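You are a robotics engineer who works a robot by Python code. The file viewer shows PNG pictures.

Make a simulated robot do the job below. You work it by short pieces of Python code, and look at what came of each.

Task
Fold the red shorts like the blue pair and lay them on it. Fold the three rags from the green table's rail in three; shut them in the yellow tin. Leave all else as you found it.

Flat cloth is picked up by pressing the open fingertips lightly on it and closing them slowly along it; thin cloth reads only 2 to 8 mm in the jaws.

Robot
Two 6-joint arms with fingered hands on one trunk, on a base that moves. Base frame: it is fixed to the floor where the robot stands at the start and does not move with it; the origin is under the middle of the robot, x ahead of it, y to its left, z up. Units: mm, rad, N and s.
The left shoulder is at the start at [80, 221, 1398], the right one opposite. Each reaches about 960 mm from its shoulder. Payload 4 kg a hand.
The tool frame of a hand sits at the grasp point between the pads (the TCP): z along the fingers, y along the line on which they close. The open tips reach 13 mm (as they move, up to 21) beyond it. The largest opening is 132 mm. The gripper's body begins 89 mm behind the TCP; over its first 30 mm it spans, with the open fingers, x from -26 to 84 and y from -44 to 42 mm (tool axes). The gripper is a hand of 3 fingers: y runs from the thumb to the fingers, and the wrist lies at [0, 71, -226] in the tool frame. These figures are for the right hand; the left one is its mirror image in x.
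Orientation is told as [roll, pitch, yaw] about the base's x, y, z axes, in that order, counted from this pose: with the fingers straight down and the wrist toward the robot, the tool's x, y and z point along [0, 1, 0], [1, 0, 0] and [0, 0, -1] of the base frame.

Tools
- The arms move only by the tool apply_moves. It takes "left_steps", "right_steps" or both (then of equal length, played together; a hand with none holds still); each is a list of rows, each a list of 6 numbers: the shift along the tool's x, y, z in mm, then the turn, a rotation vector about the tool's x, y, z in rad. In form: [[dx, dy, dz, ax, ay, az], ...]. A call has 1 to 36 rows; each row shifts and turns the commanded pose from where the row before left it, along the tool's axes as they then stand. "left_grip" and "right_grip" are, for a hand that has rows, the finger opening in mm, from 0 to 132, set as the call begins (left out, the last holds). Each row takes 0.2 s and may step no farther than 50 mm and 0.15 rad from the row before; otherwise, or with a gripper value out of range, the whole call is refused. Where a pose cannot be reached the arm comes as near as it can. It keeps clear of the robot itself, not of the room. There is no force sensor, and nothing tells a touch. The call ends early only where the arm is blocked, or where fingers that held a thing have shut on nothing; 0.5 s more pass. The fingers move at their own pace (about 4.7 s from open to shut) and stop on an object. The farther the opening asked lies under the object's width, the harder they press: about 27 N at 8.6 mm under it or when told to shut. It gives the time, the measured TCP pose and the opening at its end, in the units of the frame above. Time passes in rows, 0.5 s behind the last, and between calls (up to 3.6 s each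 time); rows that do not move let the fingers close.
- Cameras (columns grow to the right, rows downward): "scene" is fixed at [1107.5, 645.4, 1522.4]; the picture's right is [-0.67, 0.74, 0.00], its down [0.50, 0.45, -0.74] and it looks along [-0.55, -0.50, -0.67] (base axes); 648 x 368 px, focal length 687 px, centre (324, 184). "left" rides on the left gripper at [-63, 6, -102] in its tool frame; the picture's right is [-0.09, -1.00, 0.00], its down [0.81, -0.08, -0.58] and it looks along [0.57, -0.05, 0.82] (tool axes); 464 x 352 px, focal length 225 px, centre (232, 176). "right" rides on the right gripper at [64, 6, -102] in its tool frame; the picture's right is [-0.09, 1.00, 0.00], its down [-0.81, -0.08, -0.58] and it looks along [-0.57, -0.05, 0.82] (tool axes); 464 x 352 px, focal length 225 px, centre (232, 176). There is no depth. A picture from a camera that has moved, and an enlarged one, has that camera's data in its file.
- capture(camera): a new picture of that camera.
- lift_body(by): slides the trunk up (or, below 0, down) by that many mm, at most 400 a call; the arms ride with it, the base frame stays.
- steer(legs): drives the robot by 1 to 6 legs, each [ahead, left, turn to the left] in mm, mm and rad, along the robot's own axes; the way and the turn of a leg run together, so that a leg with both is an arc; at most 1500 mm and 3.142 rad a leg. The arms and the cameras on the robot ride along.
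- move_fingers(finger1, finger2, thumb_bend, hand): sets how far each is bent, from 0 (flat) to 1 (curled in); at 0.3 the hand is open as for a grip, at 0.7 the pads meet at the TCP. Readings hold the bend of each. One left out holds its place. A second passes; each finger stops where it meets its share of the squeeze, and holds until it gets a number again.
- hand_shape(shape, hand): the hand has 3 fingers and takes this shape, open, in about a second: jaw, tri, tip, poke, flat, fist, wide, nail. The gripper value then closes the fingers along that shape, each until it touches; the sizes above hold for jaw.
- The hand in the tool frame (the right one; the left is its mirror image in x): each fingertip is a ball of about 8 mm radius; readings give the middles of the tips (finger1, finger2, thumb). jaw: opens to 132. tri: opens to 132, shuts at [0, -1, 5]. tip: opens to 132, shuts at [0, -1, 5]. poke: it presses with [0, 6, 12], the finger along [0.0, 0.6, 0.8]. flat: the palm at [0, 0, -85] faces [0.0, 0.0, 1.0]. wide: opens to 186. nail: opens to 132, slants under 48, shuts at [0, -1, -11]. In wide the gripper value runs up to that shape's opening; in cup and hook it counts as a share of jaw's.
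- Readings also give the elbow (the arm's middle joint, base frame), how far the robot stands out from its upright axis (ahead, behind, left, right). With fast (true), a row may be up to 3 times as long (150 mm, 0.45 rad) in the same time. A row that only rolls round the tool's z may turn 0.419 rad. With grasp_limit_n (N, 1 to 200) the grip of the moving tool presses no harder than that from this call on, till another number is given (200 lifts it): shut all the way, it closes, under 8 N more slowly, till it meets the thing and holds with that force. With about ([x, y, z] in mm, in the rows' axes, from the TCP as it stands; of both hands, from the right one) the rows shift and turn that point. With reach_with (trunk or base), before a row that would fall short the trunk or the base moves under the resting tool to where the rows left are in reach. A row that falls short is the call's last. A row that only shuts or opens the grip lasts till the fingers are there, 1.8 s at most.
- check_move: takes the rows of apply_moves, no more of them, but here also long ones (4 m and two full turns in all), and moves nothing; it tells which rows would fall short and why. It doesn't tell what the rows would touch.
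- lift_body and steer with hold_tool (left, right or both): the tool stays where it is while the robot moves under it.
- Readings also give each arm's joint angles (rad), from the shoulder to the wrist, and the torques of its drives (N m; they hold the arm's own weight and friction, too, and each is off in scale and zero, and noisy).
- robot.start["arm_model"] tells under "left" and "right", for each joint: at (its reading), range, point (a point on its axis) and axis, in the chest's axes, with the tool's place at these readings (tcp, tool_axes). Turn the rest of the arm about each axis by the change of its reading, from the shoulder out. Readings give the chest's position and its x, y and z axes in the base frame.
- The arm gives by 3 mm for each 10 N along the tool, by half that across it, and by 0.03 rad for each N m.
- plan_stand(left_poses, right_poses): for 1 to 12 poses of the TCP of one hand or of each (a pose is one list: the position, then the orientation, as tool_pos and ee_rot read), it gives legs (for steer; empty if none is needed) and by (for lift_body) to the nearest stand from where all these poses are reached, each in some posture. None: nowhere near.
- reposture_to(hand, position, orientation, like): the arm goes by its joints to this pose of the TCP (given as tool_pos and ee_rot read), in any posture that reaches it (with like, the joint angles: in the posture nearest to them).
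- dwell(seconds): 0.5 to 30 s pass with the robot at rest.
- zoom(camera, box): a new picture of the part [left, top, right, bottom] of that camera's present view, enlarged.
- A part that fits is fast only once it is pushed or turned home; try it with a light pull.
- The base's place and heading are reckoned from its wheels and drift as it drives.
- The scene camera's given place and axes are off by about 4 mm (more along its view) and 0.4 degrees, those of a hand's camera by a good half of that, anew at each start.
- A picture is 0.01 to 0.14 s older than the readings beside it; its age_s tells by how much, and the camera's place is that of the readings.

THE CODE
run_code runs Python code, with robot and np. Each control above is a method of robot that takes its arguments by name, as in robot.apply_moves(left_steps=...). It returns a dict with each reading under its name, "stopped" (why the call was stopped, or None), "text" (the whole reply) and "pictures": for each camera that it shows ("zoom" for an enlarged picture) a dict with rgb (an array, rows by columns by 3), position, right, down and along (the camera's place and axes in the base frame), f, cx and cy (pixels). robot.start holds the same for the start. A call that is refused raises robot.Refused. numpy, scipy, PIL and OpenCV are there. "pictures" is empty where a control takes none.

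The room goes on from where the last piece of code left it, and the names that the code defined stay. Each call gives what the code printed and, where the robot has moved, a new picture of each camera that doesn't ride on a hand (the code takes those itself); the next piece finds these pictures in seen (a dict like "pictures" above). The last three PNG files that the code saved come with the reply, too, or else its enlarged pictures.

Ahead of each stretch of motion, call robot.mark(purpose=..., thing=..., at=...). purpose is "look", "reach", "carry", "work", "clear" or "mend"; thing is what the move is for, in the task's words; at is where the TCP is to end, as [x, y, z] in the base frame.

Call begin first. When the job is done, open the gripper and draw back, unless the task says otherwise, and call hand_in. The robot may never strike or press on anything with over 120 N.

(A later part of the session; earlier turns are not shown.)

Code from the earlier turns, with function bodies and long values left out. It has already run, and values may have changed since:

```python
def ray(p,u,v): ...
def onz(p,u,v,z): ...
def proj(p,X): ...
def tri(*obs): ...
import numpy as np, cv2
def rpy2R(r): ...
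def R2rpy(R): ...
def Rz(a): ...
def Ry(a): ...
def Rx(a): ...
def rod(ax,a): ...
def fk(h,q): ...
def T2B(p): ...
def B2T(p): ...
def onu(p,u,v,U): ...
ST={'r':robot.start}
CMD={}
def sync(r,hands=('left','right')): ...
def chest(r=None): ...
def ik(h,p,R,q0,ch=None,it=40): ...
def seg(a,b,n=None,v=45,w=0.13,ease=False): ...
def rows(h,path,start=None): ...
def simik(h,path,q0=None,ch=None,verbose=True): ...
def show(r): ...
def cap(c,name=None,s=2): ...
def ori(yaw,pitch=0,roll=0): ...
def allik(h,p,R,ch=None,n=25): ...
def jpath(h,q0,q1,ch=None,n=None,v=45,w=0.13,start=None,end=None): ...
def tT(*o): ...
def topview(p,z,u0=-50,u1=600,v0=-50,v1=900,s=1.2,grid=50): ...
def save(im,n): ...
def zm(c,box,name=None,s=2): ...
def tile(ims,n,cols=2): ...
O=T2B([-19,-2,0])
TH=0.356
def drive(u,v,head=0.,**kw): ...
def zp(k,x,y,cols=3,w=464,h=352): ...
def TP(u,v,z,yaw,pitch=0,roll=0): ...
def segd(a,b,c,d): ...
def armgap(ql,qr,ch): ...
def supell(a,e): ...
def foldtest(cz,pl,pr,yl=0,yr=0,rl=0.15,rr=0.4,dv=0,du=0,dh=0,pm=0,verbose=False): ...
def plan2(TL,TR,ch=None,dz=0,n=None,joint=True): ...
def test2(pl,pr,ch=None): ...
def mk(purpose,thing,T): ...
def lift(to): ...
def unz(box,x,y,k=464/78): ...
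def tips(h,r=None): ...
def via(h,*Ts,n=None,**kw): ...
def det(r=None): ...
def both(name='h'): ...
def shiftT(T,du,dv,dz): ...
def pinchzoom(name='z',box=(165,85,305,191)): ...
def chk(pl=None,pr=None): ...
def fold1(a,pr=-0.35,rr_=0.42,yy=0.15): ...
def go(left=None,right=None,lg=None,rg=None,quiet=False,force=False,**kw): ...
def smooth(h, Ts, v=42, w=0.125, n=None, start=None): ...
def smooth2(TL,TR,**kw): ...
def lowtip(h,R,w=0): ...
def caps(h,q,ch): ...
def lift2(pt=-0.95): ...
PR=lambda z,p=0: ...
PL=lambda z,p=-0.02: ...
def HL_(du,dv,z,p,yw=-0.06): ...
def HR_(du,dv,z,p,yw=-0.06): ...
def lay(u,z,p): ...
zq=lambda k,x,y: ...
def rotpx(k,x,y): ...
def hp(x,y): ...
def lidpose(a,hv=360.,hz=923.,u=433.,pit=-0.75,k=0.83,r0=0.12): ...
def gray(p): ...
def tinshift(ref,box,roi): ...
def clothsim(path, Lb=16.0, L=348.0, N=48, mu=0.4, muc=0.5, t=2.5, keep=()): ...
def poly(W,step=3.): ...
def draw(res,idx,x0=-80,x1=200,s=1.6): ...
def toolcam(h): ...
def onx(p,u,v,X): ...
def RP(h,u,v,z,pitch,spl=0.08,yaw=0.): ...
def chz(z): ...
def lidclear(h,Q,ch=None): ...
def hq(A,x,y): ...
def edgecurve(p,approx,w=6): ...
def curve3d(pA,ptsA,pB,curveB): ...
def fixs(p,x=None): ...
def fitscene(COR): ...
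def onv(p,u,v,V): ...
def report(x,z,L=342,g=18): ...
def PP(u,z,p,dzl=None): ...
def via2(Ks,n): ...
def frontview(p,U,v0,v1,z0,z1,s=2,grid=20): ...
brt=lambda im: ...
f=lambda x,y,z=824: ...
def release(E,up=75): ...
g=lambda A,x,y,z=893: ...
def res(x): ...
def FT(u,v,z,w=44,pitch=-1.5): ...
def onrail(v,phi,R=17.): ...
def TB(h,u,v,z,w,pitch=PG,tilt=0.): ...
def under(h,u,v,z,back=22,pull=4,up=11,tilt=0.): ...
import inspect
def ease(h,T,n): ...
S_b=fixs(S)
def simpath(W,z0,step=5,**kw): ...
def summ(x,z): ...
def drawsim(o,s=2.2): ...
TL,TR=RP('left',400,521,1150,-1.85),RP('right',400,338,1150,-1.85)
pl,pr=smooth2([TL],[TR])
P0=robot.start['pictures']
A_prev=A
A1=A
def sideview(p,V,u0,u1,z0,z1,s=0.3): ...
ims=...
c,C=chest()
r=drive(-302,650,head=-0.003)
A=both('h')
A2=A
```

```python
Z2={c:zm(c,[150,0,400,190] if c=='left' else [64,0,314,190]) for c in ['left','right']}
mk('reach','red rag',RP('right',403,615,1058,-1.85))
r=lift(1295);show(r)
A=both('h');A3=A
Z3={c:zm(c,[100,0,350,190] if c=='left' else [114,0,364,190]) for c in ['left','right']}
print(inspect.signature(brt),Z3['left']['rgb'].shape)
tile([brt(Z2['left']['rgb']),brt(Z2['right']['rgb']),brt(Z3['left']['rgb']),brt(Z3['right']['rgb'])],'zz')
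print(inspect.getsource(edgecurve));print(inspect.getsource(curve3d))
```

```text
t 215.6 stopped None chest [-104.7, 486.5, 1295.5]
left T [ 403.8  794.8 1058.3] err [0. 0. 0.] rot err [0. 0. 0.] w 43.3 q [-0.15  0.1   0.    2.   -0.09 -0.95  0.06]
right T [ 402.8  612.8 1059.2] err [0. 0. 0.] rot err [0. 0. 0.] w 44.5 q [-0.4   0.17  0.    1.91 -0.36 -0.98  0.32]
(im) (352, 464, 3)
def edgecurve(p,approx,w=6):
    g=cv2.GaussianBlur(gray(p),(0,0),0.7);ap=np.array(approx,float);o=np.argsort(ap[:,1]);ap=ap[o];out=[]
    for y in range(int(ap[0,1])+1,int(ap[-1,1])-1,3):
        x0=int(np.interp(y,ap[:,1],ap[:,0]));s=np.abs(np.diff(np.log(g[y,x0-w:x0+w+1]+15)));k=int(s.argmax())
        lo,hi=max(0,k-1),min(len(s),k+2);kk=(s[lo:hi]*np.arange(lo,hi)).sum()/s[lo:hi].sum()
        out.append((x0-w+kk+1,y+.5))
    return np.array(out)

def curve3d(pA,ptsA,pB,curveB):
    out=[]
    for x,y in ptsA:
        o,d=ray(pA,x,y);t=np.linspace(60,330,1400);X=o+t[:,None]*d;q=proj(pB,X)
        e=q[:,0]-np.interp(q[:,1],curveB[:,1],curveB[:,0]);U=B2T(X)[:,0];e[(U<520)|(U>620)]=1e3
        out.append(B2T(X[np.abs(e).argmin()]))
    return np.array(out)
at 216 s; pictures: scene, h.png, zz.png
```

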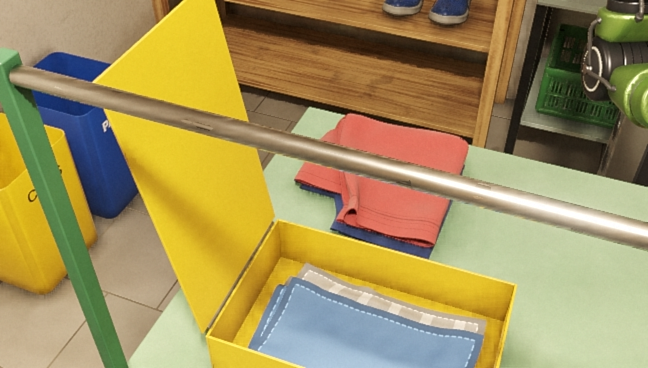

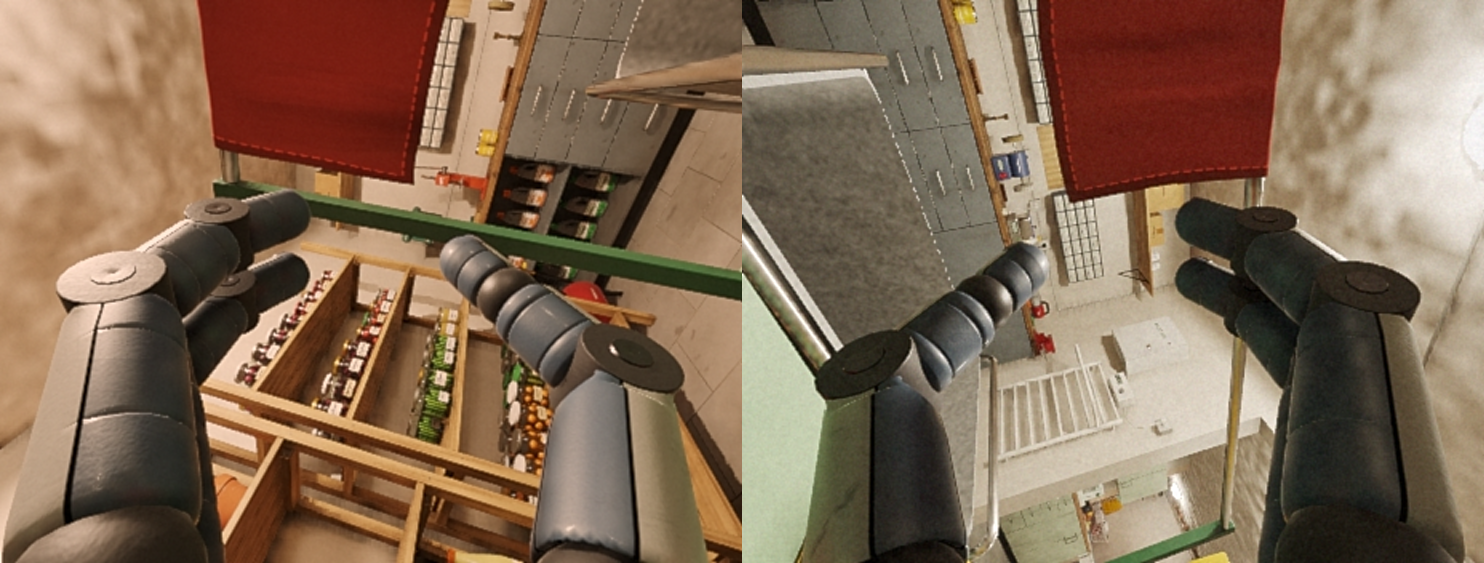

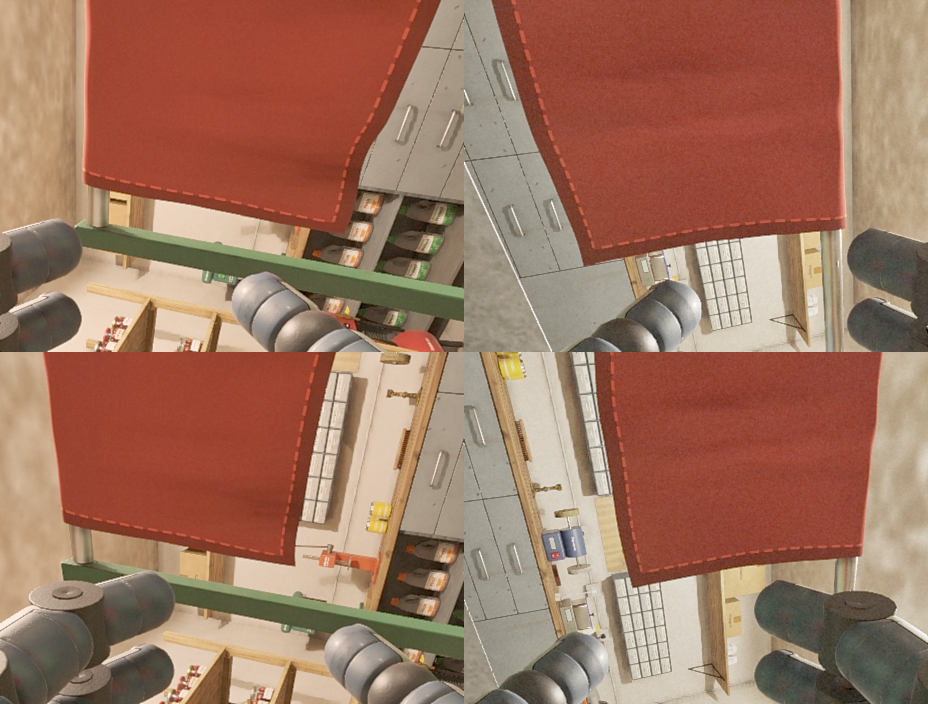

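```python
print('L corner',tT(hq(A2,538,201),hq(A3,413,184)),tT((Z2['left'],344,233),(Z3['left'],293,565-352)))
print('R corner',tT(hq(A2,947,229),hq(A3,1070,202)),tT((Z2['right'],584-464,266),(Z3['right'],632-464,587-352)))
print('L top',tT(hq(A2,313,157),hq(A3,215,147)),'R top',tT(hq(A2,1173,197),hq(A3,1267,176)))
cL2=edgecurve(Z2['left'],[(440,0),(400,90),(368,152),(357,190),(344,233)],w=8)
cL3=edgecurve(Z3['left'],[(336,0),(312,90),(299,160),(293,213)],w=6)
cR2=edgecurve(Z2['right'],[(492-464,0),(520-464,95),(555-464,185),(584-464,266)],w=8)
cR3=edgecurve(Z3['right'],[(594-464,0),(606-464,90),(620-464,180),(632-464,235)],w=6)
print(curve3d(Z3['left'],cL3[::5],Z2['left'],cL2).round(0))
print(curve3d(Z3['right'],cR3[::5],Z2['right'],cR2).round(0))
Zs=[zm('left',[200,30,320,130]),zm('right',[150,40,270,140])]
tile([cv2.resize(brt(z['rgb']),None,fx=1.6,fy=1.6) for z in Zs],'zz')
save(cv2.resize(brt(A1['left']['rgb'][110:300,170:340]),None,fx=4,fy=4,interpolation=cv2.INTER_CUBIC),'a1')
```

```text
L corner (array([ 575. ,  811.4, 1069.7]), [0.2, 0.2]) (array([ 576.5,  811.9, 1070.2]), [0.3, 0.3])
R corner (array([ 568.5,  584. , 1067.4]), [0.5, 0.5]) (array([ 571.5,  582.4, 1067. ]), [0.5, 0.5])
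L top (array([ 578.5,  807.8, 1244.4]), [0.6, 0.6]) R top (array([ 580. ,  572.8, 1248.6]), [0.0, 0.0])
[[ 568.  700. 1064.]
 [ 568.  706. 1065.]
 [ 567.  713. 1065.]
 [ 567.  720. 1066.]
 [ 567.  726. 1067.]
 [ 568.  733. 1067.]
 [ 569.  741. 1068.]
 [ 571.  748. 1068.]
 [ 577.  757. 1069.]
 [ 585.  765. 1070.]
 [ 587.  774. 1071.]
 [ 584.  783. 1070.]
 [ 564.  789. 1069.]
 [ 572.  800. 1070.]
 [ 570.  809. 1068.]]
[[ 569.  708. 1067.]
 [ 571.  702. 1066.]
 [ 572.  695. 1066.]
 [ 573.  689. 1065.]
 [ 572.  682. 1065.]
 [ 571.  675. 1065.]
 [ 570.  667. 1065.]
 [ 569.  660. 1065.]
 [ 571.  652. 1065.]
 [ 572.  644. 1065.]
 [ 576.  635. 1065.]
 [ 578.  626. 1065.]
 [ 579.  617. 1065.]
 [ 579.  607. 1066.]
 [ 578.  597. 1066.]
 [ 574.  588. 1067.]]
at 216 s; pictures: zz.png, a1.png
```

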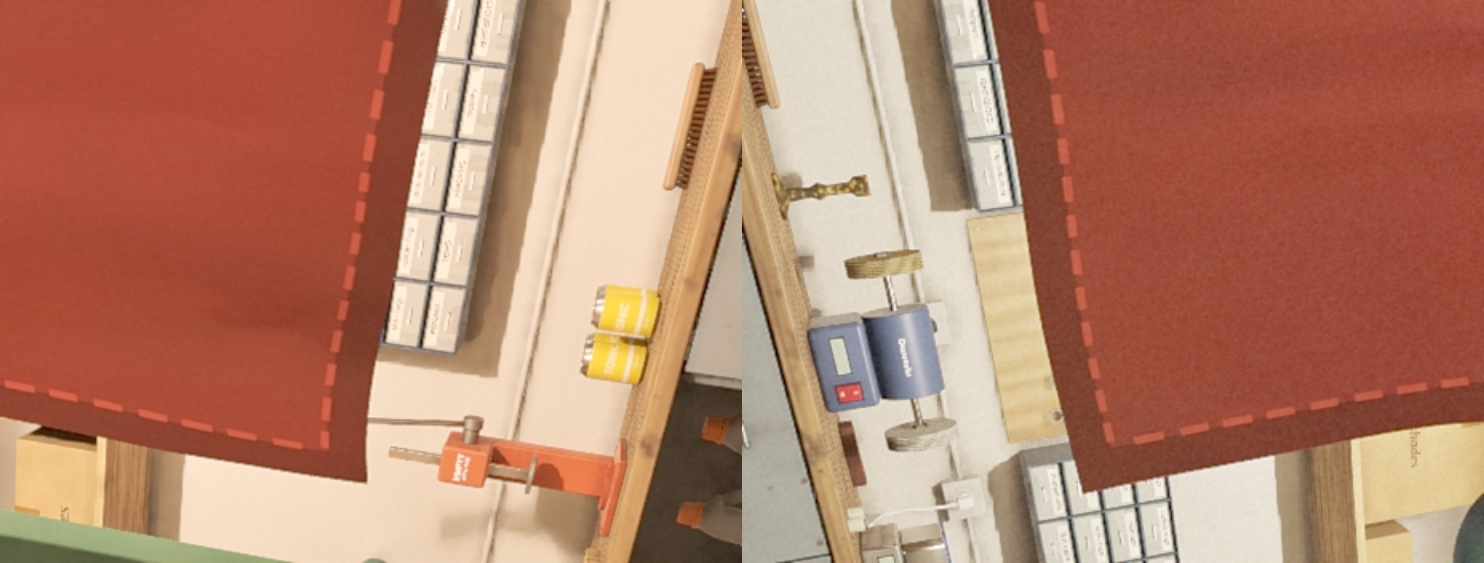

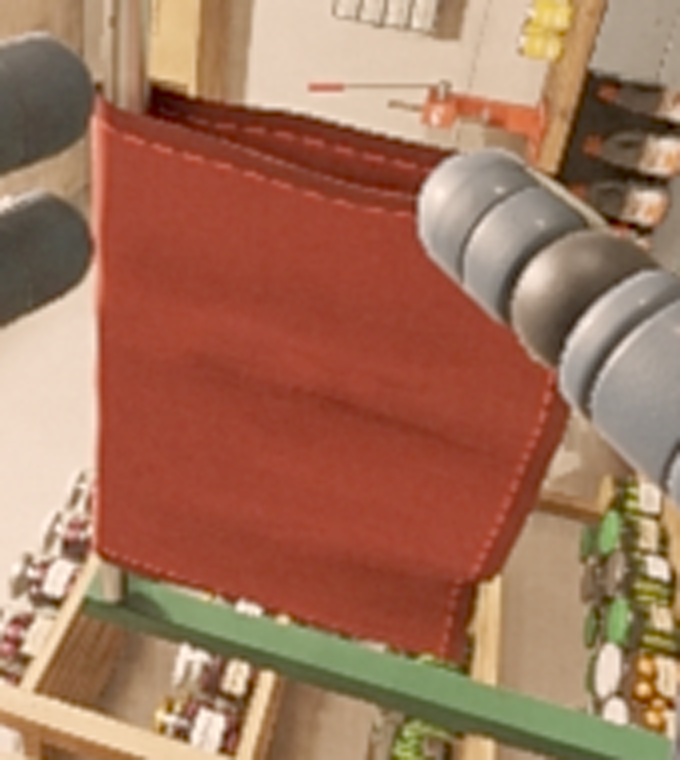

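```python
def under2(h,u,v,z,back=22,pull=4,up=11):
    return [TB(h,u-35,v,z-30,44),TB(h,u+back,v,z-24,44),TB(h,u+back,v,z+4,44),TB(h,u+5,v,z+7,44),TB(h,u-pull,v,z+up,44)]
GL=(579,788,1070);GR=(577,606,1066)
WL,WR=under2('left',*GL),under2('right',*GR)
pl=via('left',*WL,n=[5,3,2,2,1]);pr=via('right',*WR,n=[5,3,2,2,1])
test2(pl,pr);print([B2T(w[0]).round(0) for w in WL])
mk('reach','red rag',WR[-1])
r=go(pl,pr);det()
A=both('h')
```

```text
left n 13 maxerr 0.2 minmarg [1.73 1.3  0.68 2.69 1.17 2.87] maxstep 0.14 end [-0.11  0.5   0.    1.37 -0.13 -0.45  0.08]
right n 13 maxerr 0.2 minmarg [1.49 1.38 0.77 2.16 1.14 2.34] maxstep 0.14 end [-0.29  0.55  0.    1.26 -0.51 -0.45  0.46]
gap [28. 28. 28. 28. 28. 28. 28. 28. 28. 28. 28. 28. 28.]
[array([ 524.,  788., 1064.]), array([ 581.,  788., 1070.]), array([ 581.,  788., 1098.]), array([ 564.,  788., 1101.]), array([ 555.,  788., 1105.])]
t 219.5 stopped None chest [-103.1, 487.1, 1295.5]
left T [ 555.   788.8 1105.3] err [-0.4  0.5 -0. ] rot err [-0.002  0.004 -0.   ] w 43.3 q [-0.12  0.48  0.    1.4  -0.13 -0.47  0.09]
right T [ 553.4  606.1 1100.8] err [-0.   0.4 -0.5] rot err [0.001 0.005 0.001] w 44.5 q [-0.29  0.54  0.    1.3  -0.49 -0.47  0.44]
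left tips [[543.9, 776.4, 1134.0], [544.3, 800.1, 1134.1], [574.0, 788.8, 1081.5]] [0.57, 0.57, 0.57] tq [0.85, 15.93, 0.63, 5.6, 0.12, 0.96, 0.05]
right tips [[541.1, 618.2, 1128.5], [543.0, 594.8, 1129.9], [572.5, 606.9, 1076.1]] [0.57, 0.57, 0.56] tq [-2.66, 21.34, -1.08, 6.11, -0.18, 0.75, -0.13]
at 220 s; pictures: scene, h.png
```

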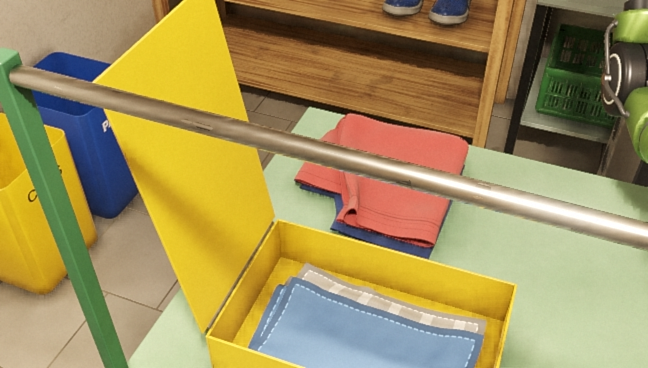

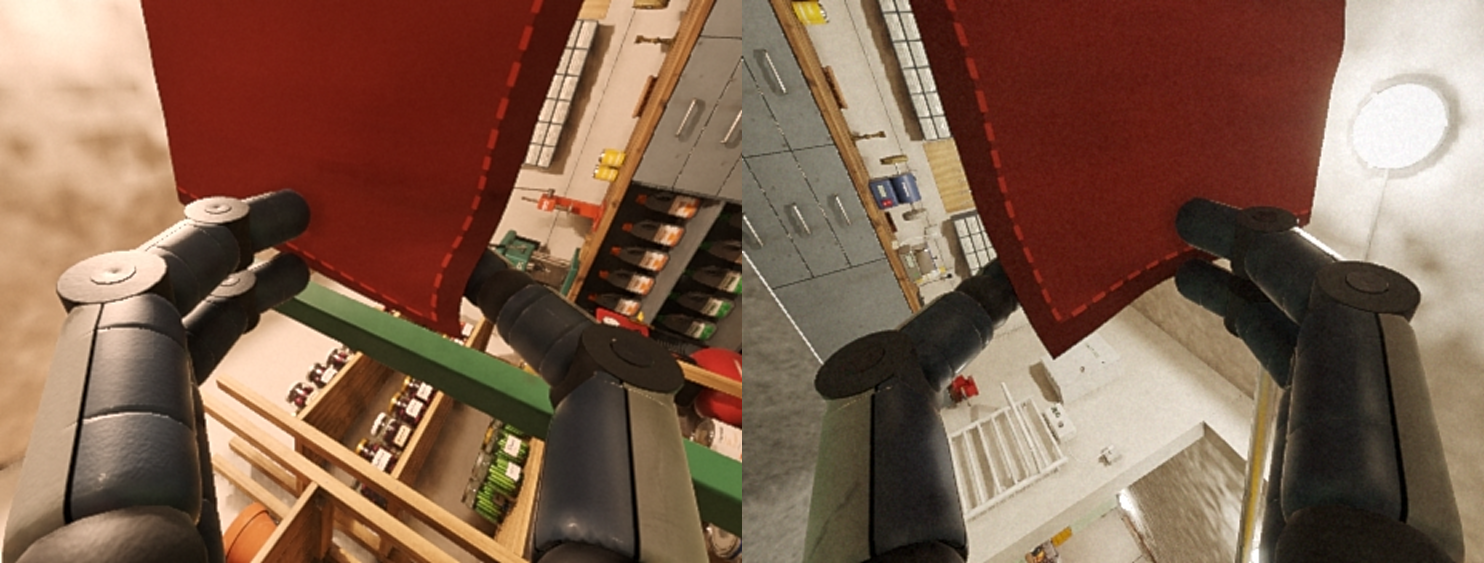

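```python
CL=TB('left',GL[0]-4,GL[1],GL[2]+11,2);CR=TB('right',GR[0]-4,GR[1],GR[2]+11,2)
pl=via('left',CL,CL,n=[8,2]);pr=via('right',CR,CR,n=[8,2])
mk('reach','red rag',CR)
r=go(pl,pr,lg=0,rg=0,grasp_limit_n=12);det()
A=both('h');Z=pinchzoom()
```

```text
t 222.1 stopped None chest [-103.0, 487.2, 1295.5]
left T [ 566.   789.1 1087.4] err [-0.3  0.8 -0. ] rot err [-0.003  0.003  0.002] w 0.0 q [-0.11  0.5   0.    1.32 -0.15 -0.4   0.1 ]
right T [ 564.1  606.3 1083. ] err [-0.3  0.6 -0.4] rot err [0.001 0.005 0.001] w 0.0 q [-0.28  0.56  0.    1.21 -0.55 -0.41  0.5 ]
left tips [[569.2, 776.5, 1094.5], [568.5, 800.7, 1094.3], [572.9, 788.8, 1086.7]] [0.71, 0.71, 0.7] tq [1.09, 16.95, 0.43, 6.11, 0.1, 1.03, 0.06]
right tips [[566.8, 618.5, 1088.2], [568.4, 595.3, 1089.4], [572.1, 606.7, 1079.2]] [0.71, 0.72, 0.7] tq [-2.34, 21.45, -1.41, 6.5, -0.15, 0.85, -0.17]
at 223 s; pictures: scene, h.png, z.png
```

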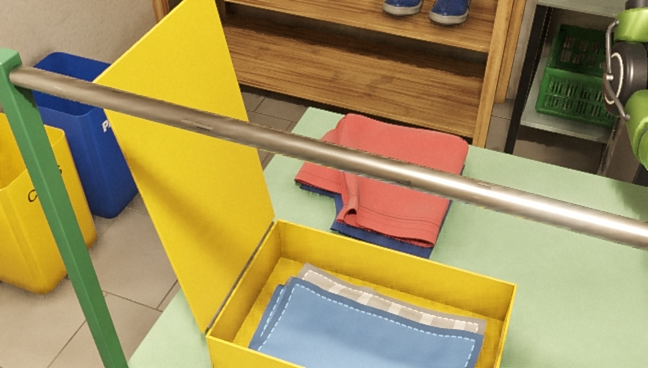

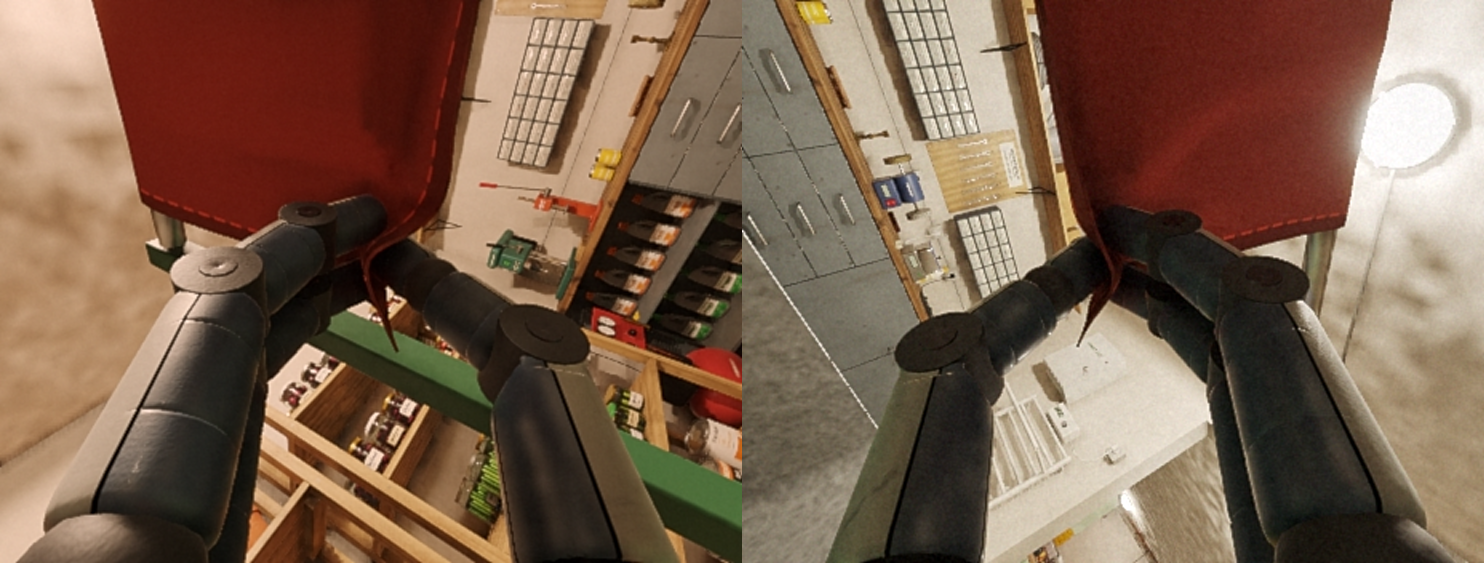

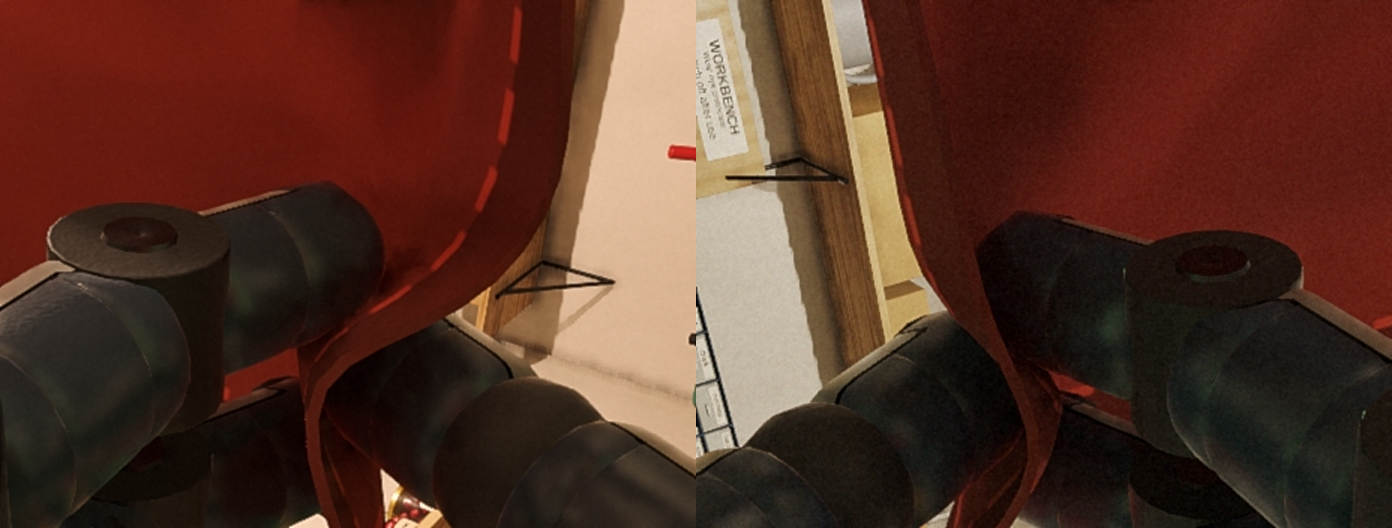

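```python
vl,vr=789,605
TLs=[RP('left',485,vl,1117,-2.0),RP('left',428,vl,1178,-1.8)];TRs=[RP('right',484,vr,1115,-2.0),RP('right',426,vr,1178,-1.8)]
pl,pr=smooth2(TLs,TRs,v=28);test2(pl,pr)
mk('carry','red rag',TRs[-1])
r=go(pl,pr)
A=both('h')
```

```text
left n 7 maxerr 0.0 minmarg [1.72 1.48 0.48 2.74 0.66 2.92] maxstep 0.16 end [-0.15  0.36  0.    2.08 -0.08 -1.34  0.04]
right n 7 maxerr 0.1 minmarg [1.5  1.53 0.57 2.4  0.67 2.59] maxstep 0.16 end [-0.37  0.41  0.    2.   -0.27 -1.33  0.18]
gap [28. 29. 29. 29. 29. 29. 29.]
t 224.7 stopped None chest [-103.8, 486.8, 1295.5]
left T [ 428.   789.7 1177.8] err [-0.   0.7 -0.2] rot err [ 0.001  0.006 -0.001] w 0.0 q [-0.15  0.36  0.    2.1  -0.09 -1.36  0.04]
right T [ 426.3  605.5 1177.6] err [ 0.3  0.5 -0.4] rot err [0.001 0.001 0.003] w 0.0 q [-0.37  0.4   0.    2.01 -0.26 -1.34  0.18]
at 225 s; pictures: scene, h.png
```

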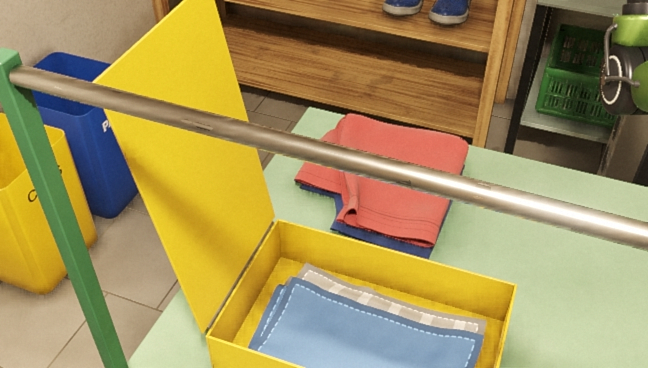

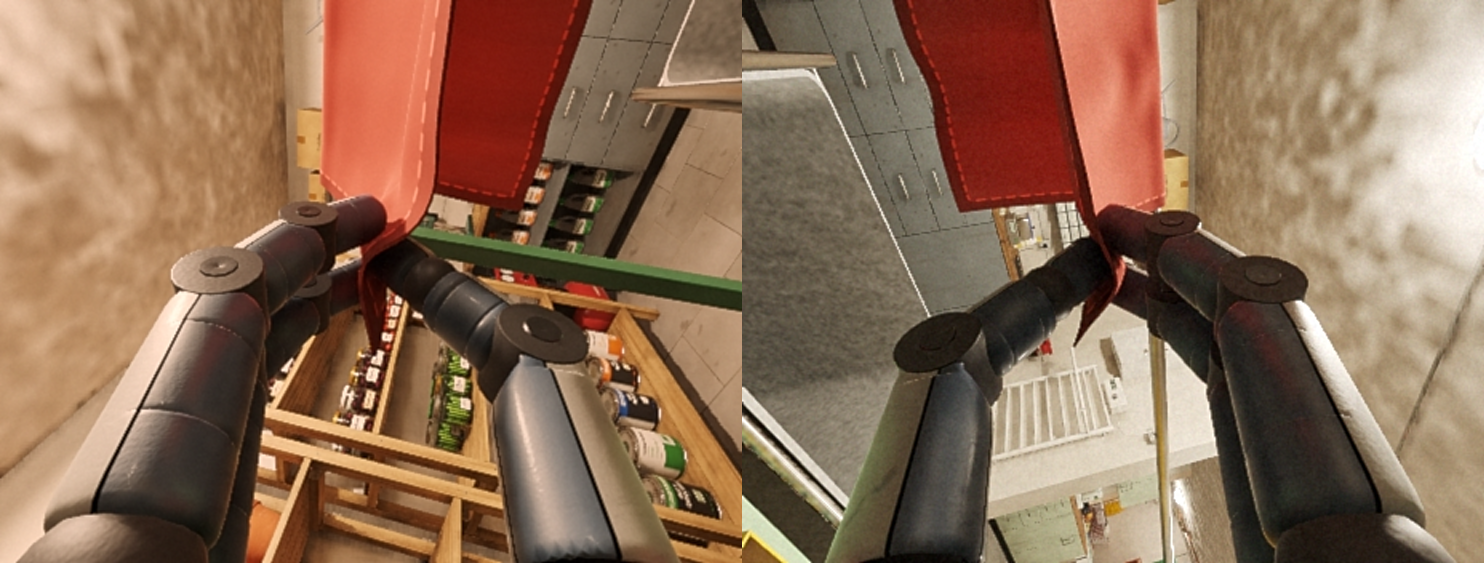

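```python
TL,TR=RP('left',325,vl,1280,-1.58),RP('right',324,vr,1280,-1.58)
mk('carry','red rag',TR)
lift(1387)
pl,pr=seg(CMD['left'],TL,7,ease=True),seg(CMD['right'],TR,7,ease=True);test2(pl,pr)
r=go(pl,pr)
A=both('h')
```

```text
left n 7 maxerr 0.1 minmarg [1.68 1.49 0.15 2.77 0.13 2.95] maxstep 0.09 end [-0.19  0.34  0.    2.42 -0.1  -1.88  0.05]
right n 7 maxerr 0.1 minmarg [1.4  1.54 0.25 2.56 0.16 2.82] maxstep 0.09 end [-0.46  0.39  0.    2.31 -0.3  -1.85  0.16]
gap [30. 30. 30. 29. 29. 29. 29.]
t 228.5 stopped None chest [-104.3, 486.7, 1386.4]
left T [ 324.7  788.9 1280.1] err [-0.3 -0.1  0.1] rot err [ 0.001 -0.004 -0.   ] w 0.0 q [-0.2   0.34  0.    2.43 -0.11 -1.88  0.05]
right T [ 323.5  604.9 1280.2] err [-0.5 -0.1  0.2] rot err [ 0.001 -0.002 -0.002] w 0.0 q [-0.46  0.39  0.    2.33 -0.3  -1.85  0.16]
at 229 s; pictures: scene, h.png
```

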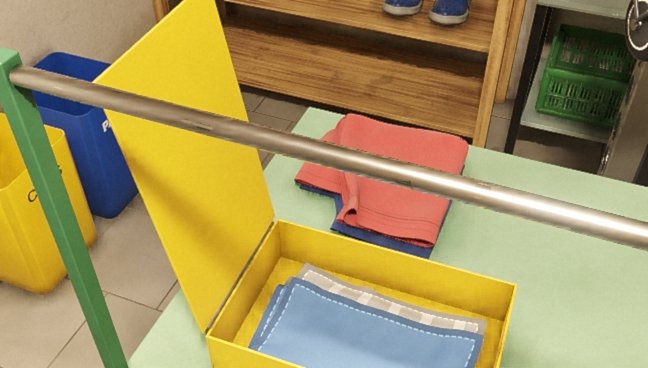

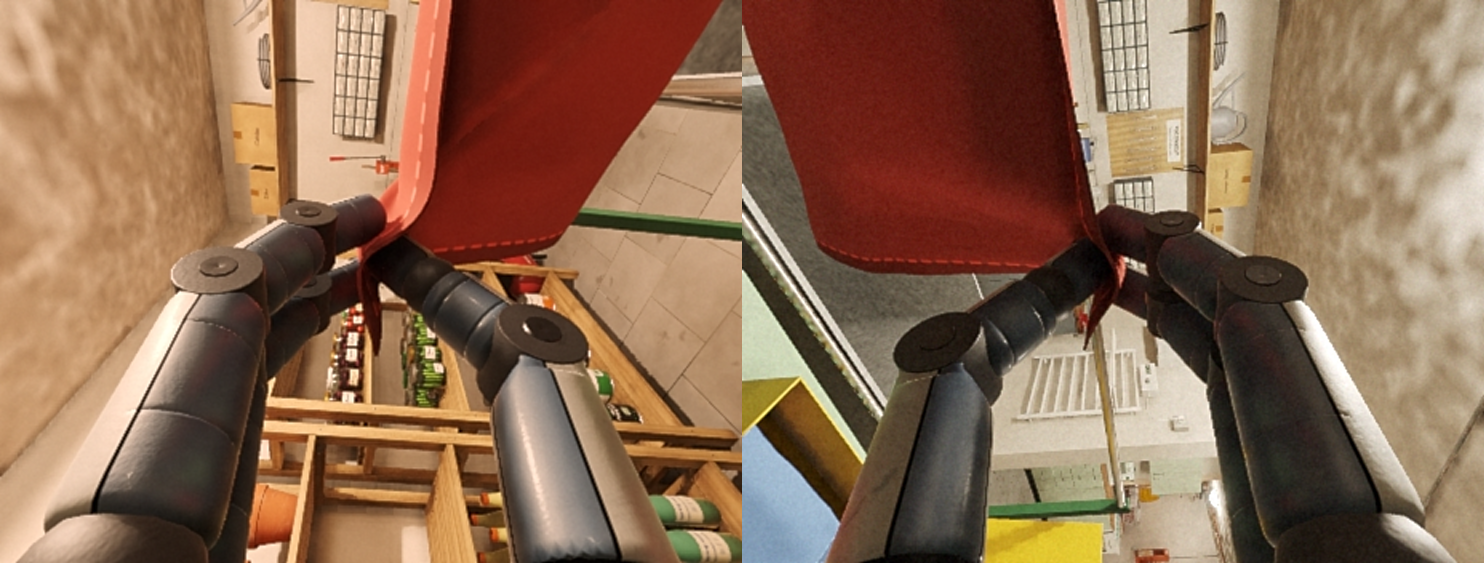

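```python
A=both('h')
```

```text
at 232 s; pictures: h.png
```

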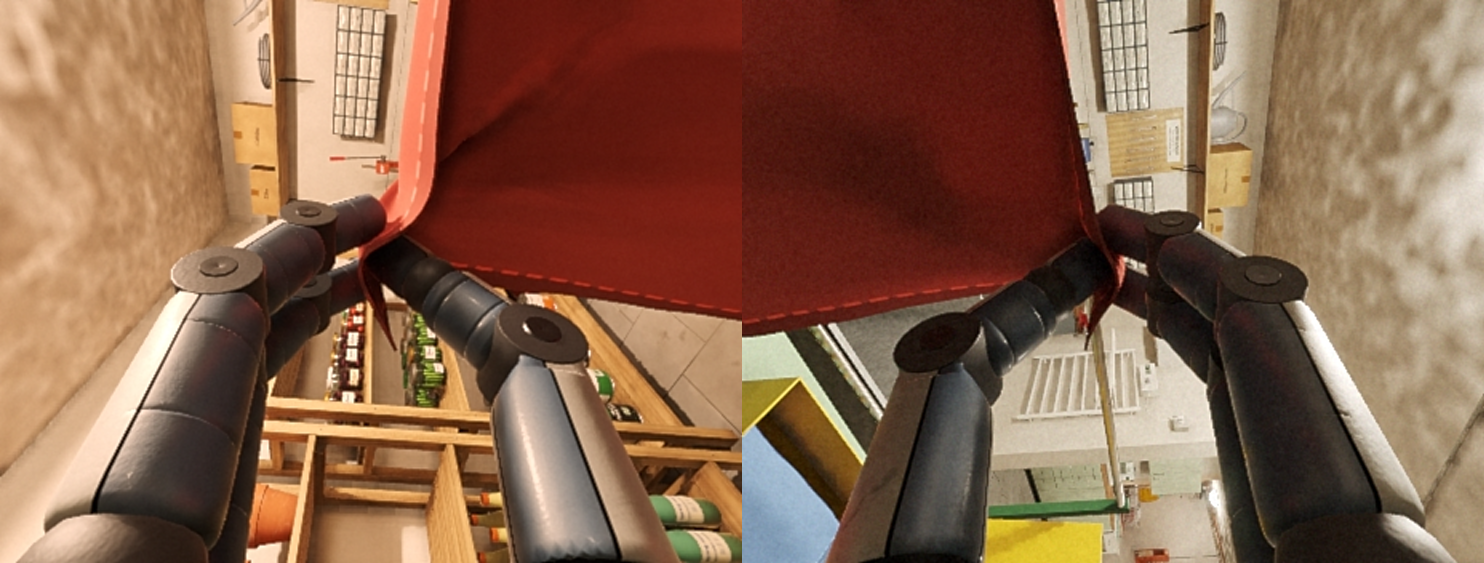

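```python
mk('carry','red rag',RP('right',322,331,1280,-1.58))
r=drive(-302,376,head=-0.003)
show(r)
A=both('h');A4=A
```

```text
leg [  -2.975 -273.568] 0.0040000000000000036 base now [-304.696  376.694    0.   ] -0.01100000000000001 None
t 235.0 stopped None chest [-11.5, 224.6, 1386.4]
left T [ 319.9  510.2 1280.5] err [0. 0. 0.] rot err [0. 0. 0.] w 0.0 q [-0.2   0.34  0.    2.43 -0.11 -1.88  0.05]
right T [ 319.1  326.4 1280.4] err [0. 0. 0.] rot err [0. 0. 0.] w 0.0 q [-0.46  0.39  0.    2.33 -0.3  -1.86  0.16]
at 235 s; pictures: scene, h.png
```

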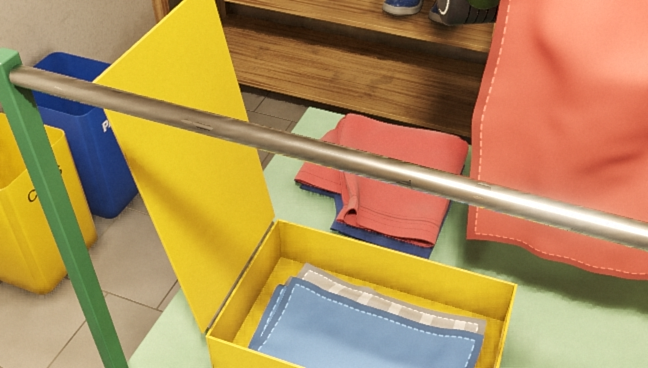

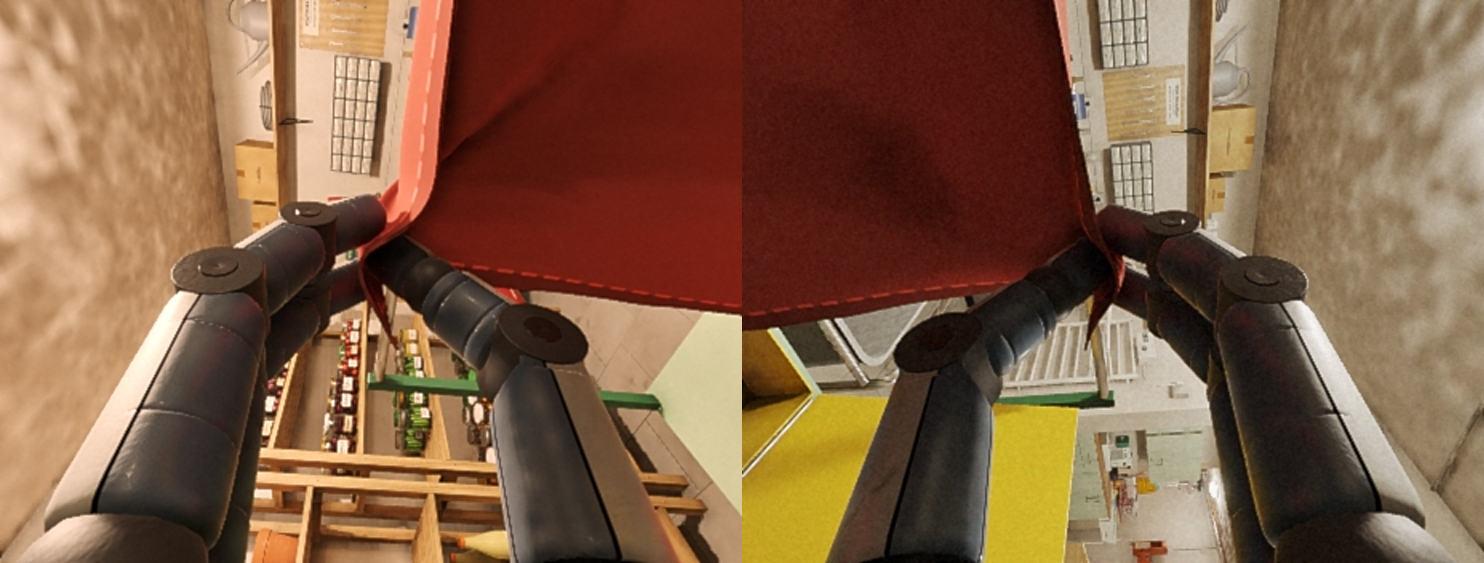

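```python
VL,VR,DZL=339,151,0
K=PP(455,1262,-1.42)
pl,pr=ease('left',K[0],11),ease('right',K[1],11)
test2(pl,pr)
mk('carry','red rag',K[1])
r=go(pl,pr)
```

```text
left n 11 maxerr 0.0 minmarg [1.41 1.45 0.16 2.61 0.13 2.74] maxstep 0.09 end [-0.46  0.71  0.    1.73 -0.25 -1.75  0.26]
right n 11 maxerr 0.1 minmarg [1.42 1.55 0.26 2.57 0.15 2.85] maxstep 0.07 end [ 0.03  0.62  0.    1.93  0.09 -1.83 -0.06]
gap [29. 29. 30. 30. 31. 31. 32. 32. 33. 33. 33.]
t 238.5 stopped None chest [-9.6, 223.2, 1386.4]
left T [ 455.1  338.8 1261.3] err [ 0.1 -0.2 -0.7] rot err [-0.001 -0.002  0.001] w 0.0 q [-0.47  0.71  0.    1.75 -0.26 -1.76  0.26]
right T [ 454.7  150.4 1262.1] err [-0.3 -0.6  0.1] rot err [ 0.003 -0.003  0.002] w 0.0 q [ 0.04  0.61  0.    1.96  0.1  -1.84 -0.06]
at 239 s; pictures: scene
```

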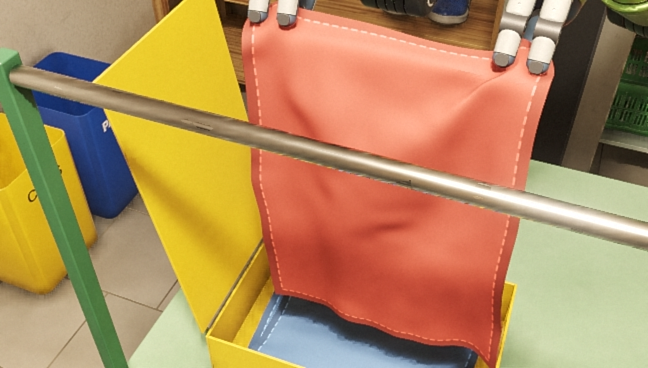

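```python
S=cap('scene','s0',2);S_c=fixs(S)
def crop(p,b,s=6): return cv2.resize(np.ascontiguousarray(p['rgb'][b[1]:b[3],b[0]:b[2]]),None,fx=s,fy=s,interpolation=cv2.INTER_CUBIC)
tile([crop(S_b,(220,0,320,60)),crop(S_b,(465,20,565,90)),crop(S_c,(220,0,320,60)),crop(S_c,(465,20,565,90))],'cmp')
A=both('h');A5=A
```

```text
at 240 s; pictures: s0.png, cmp.png, h.png
```

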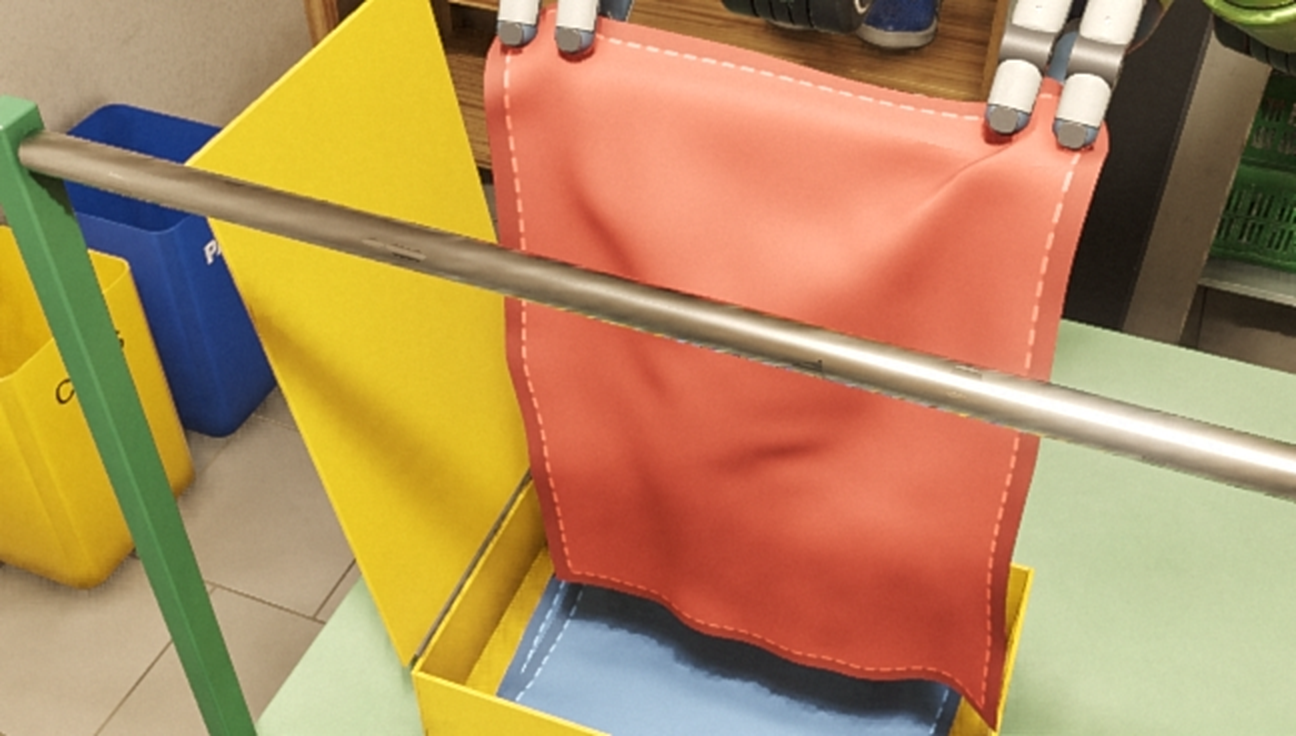

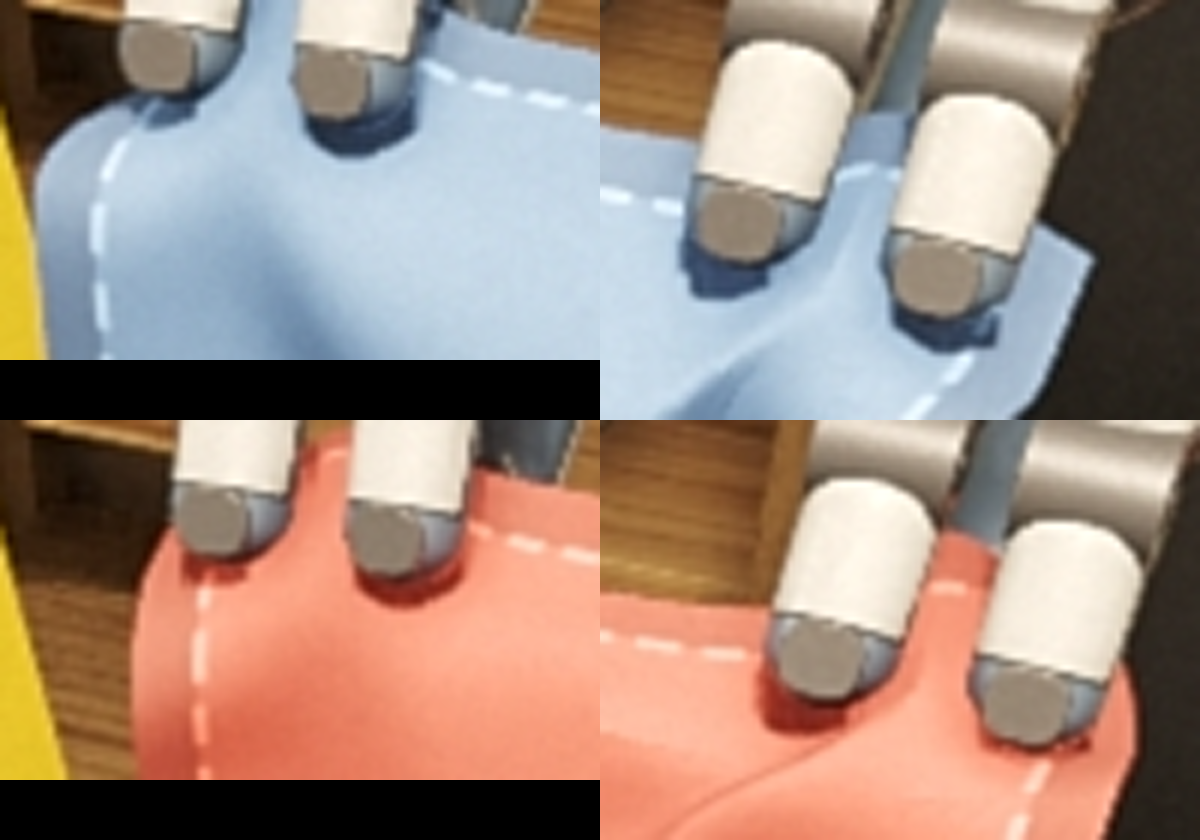

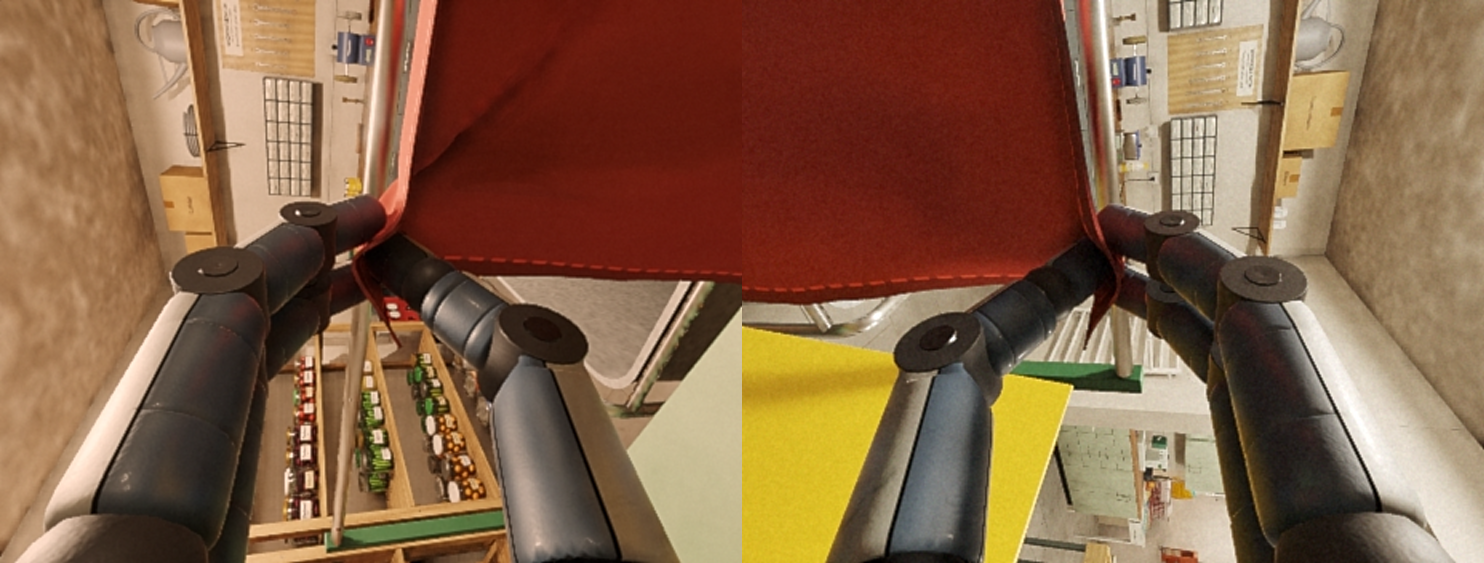

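```python
def nail(p,x,y,x0,y0,z): return B2T(onz(p,x0+x/6,y0+y/6,z))
pb=[nail(S_b,158,58,220,0,1266),nail(S_b,333,85,220,0,1266),nail(S_b,738-600,224,465,20,1266),nail(S_b,935-600,280,465,20,1266)]
pc=[nail(S_c,213,521-420,220,0,1266),nail(S_c,386,543-420,220,0,1266),nail(S_c,820-600,660-420,465,20,1266),nail(S_c,1022-600,705-420,465,20,1266)]
print(np.round(pb,1));print(np.round(pc,1));print(np.round(np.array(pc)-pb,1))
print('cmd diff R',np.array([454.7,150.4,1262.1])-[455,151.6,1262.3],'L',np.array([455.1,338.8,1261.3])-[455.4,336.7,1261.9])
for nm,(x,y) in dict(br=(557,579),bl=(996,732),m1=(650,598),m2=(730,638),m3=(850,678),m4=(930,680)).items():
    print(nm,[B2T(onz(S_c,x/2,y/2,z)).round(0) for z in (920,928,936)])
save(frontview(S_c,468,60,420,880,1300,s=2.5),'fv')
```

```text
[[ 463.3  136.7 1266. ]
 [ 461.9  160.5 1266. ]
 [ 465.9  323.3 1266. ]
 [ 469.9  346.5 1266. ]]
[[ 470.9  148.  1266. ]
 [ 468.4  170.6 1266. ]
 [ 466.   332.8 1266. ]
 [ 467.5  355.9 1266. ]]
[[ 7.6 11.3  0. ]
 [ 6.5 10.1  0. ]
 [ 0.1  9.5  0. ]
 [-2.4  9.4  0. ]]
cmd diff R [-0.3 -1.2 -0.2] L [-0.3  2.1 -0.6]
br [array([455., 143., 920.]), array([461., 146., 928.]), array([467., 149., 936.])]
bl [array([467., 389., 920.]), array([473., 389., 928.]), array([478., 388., 936.])]
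m1 [array([449., 196., 920.]), array([455., 198., 928.]), array([461., 200., 936.])]
m2 [array([459., 246., 920.]), array([465., 247., 928.]), array([471., 249., 936.])]
m3 [array([461., 312., 920.]), array([467., 313., 928.]), array([473., 313., 936.])]
m4 [array([448., 351., 920.]), array([454., 352., 928.]), array([460., 352., 936.])]
at 240 s; pictures: fv.png
```

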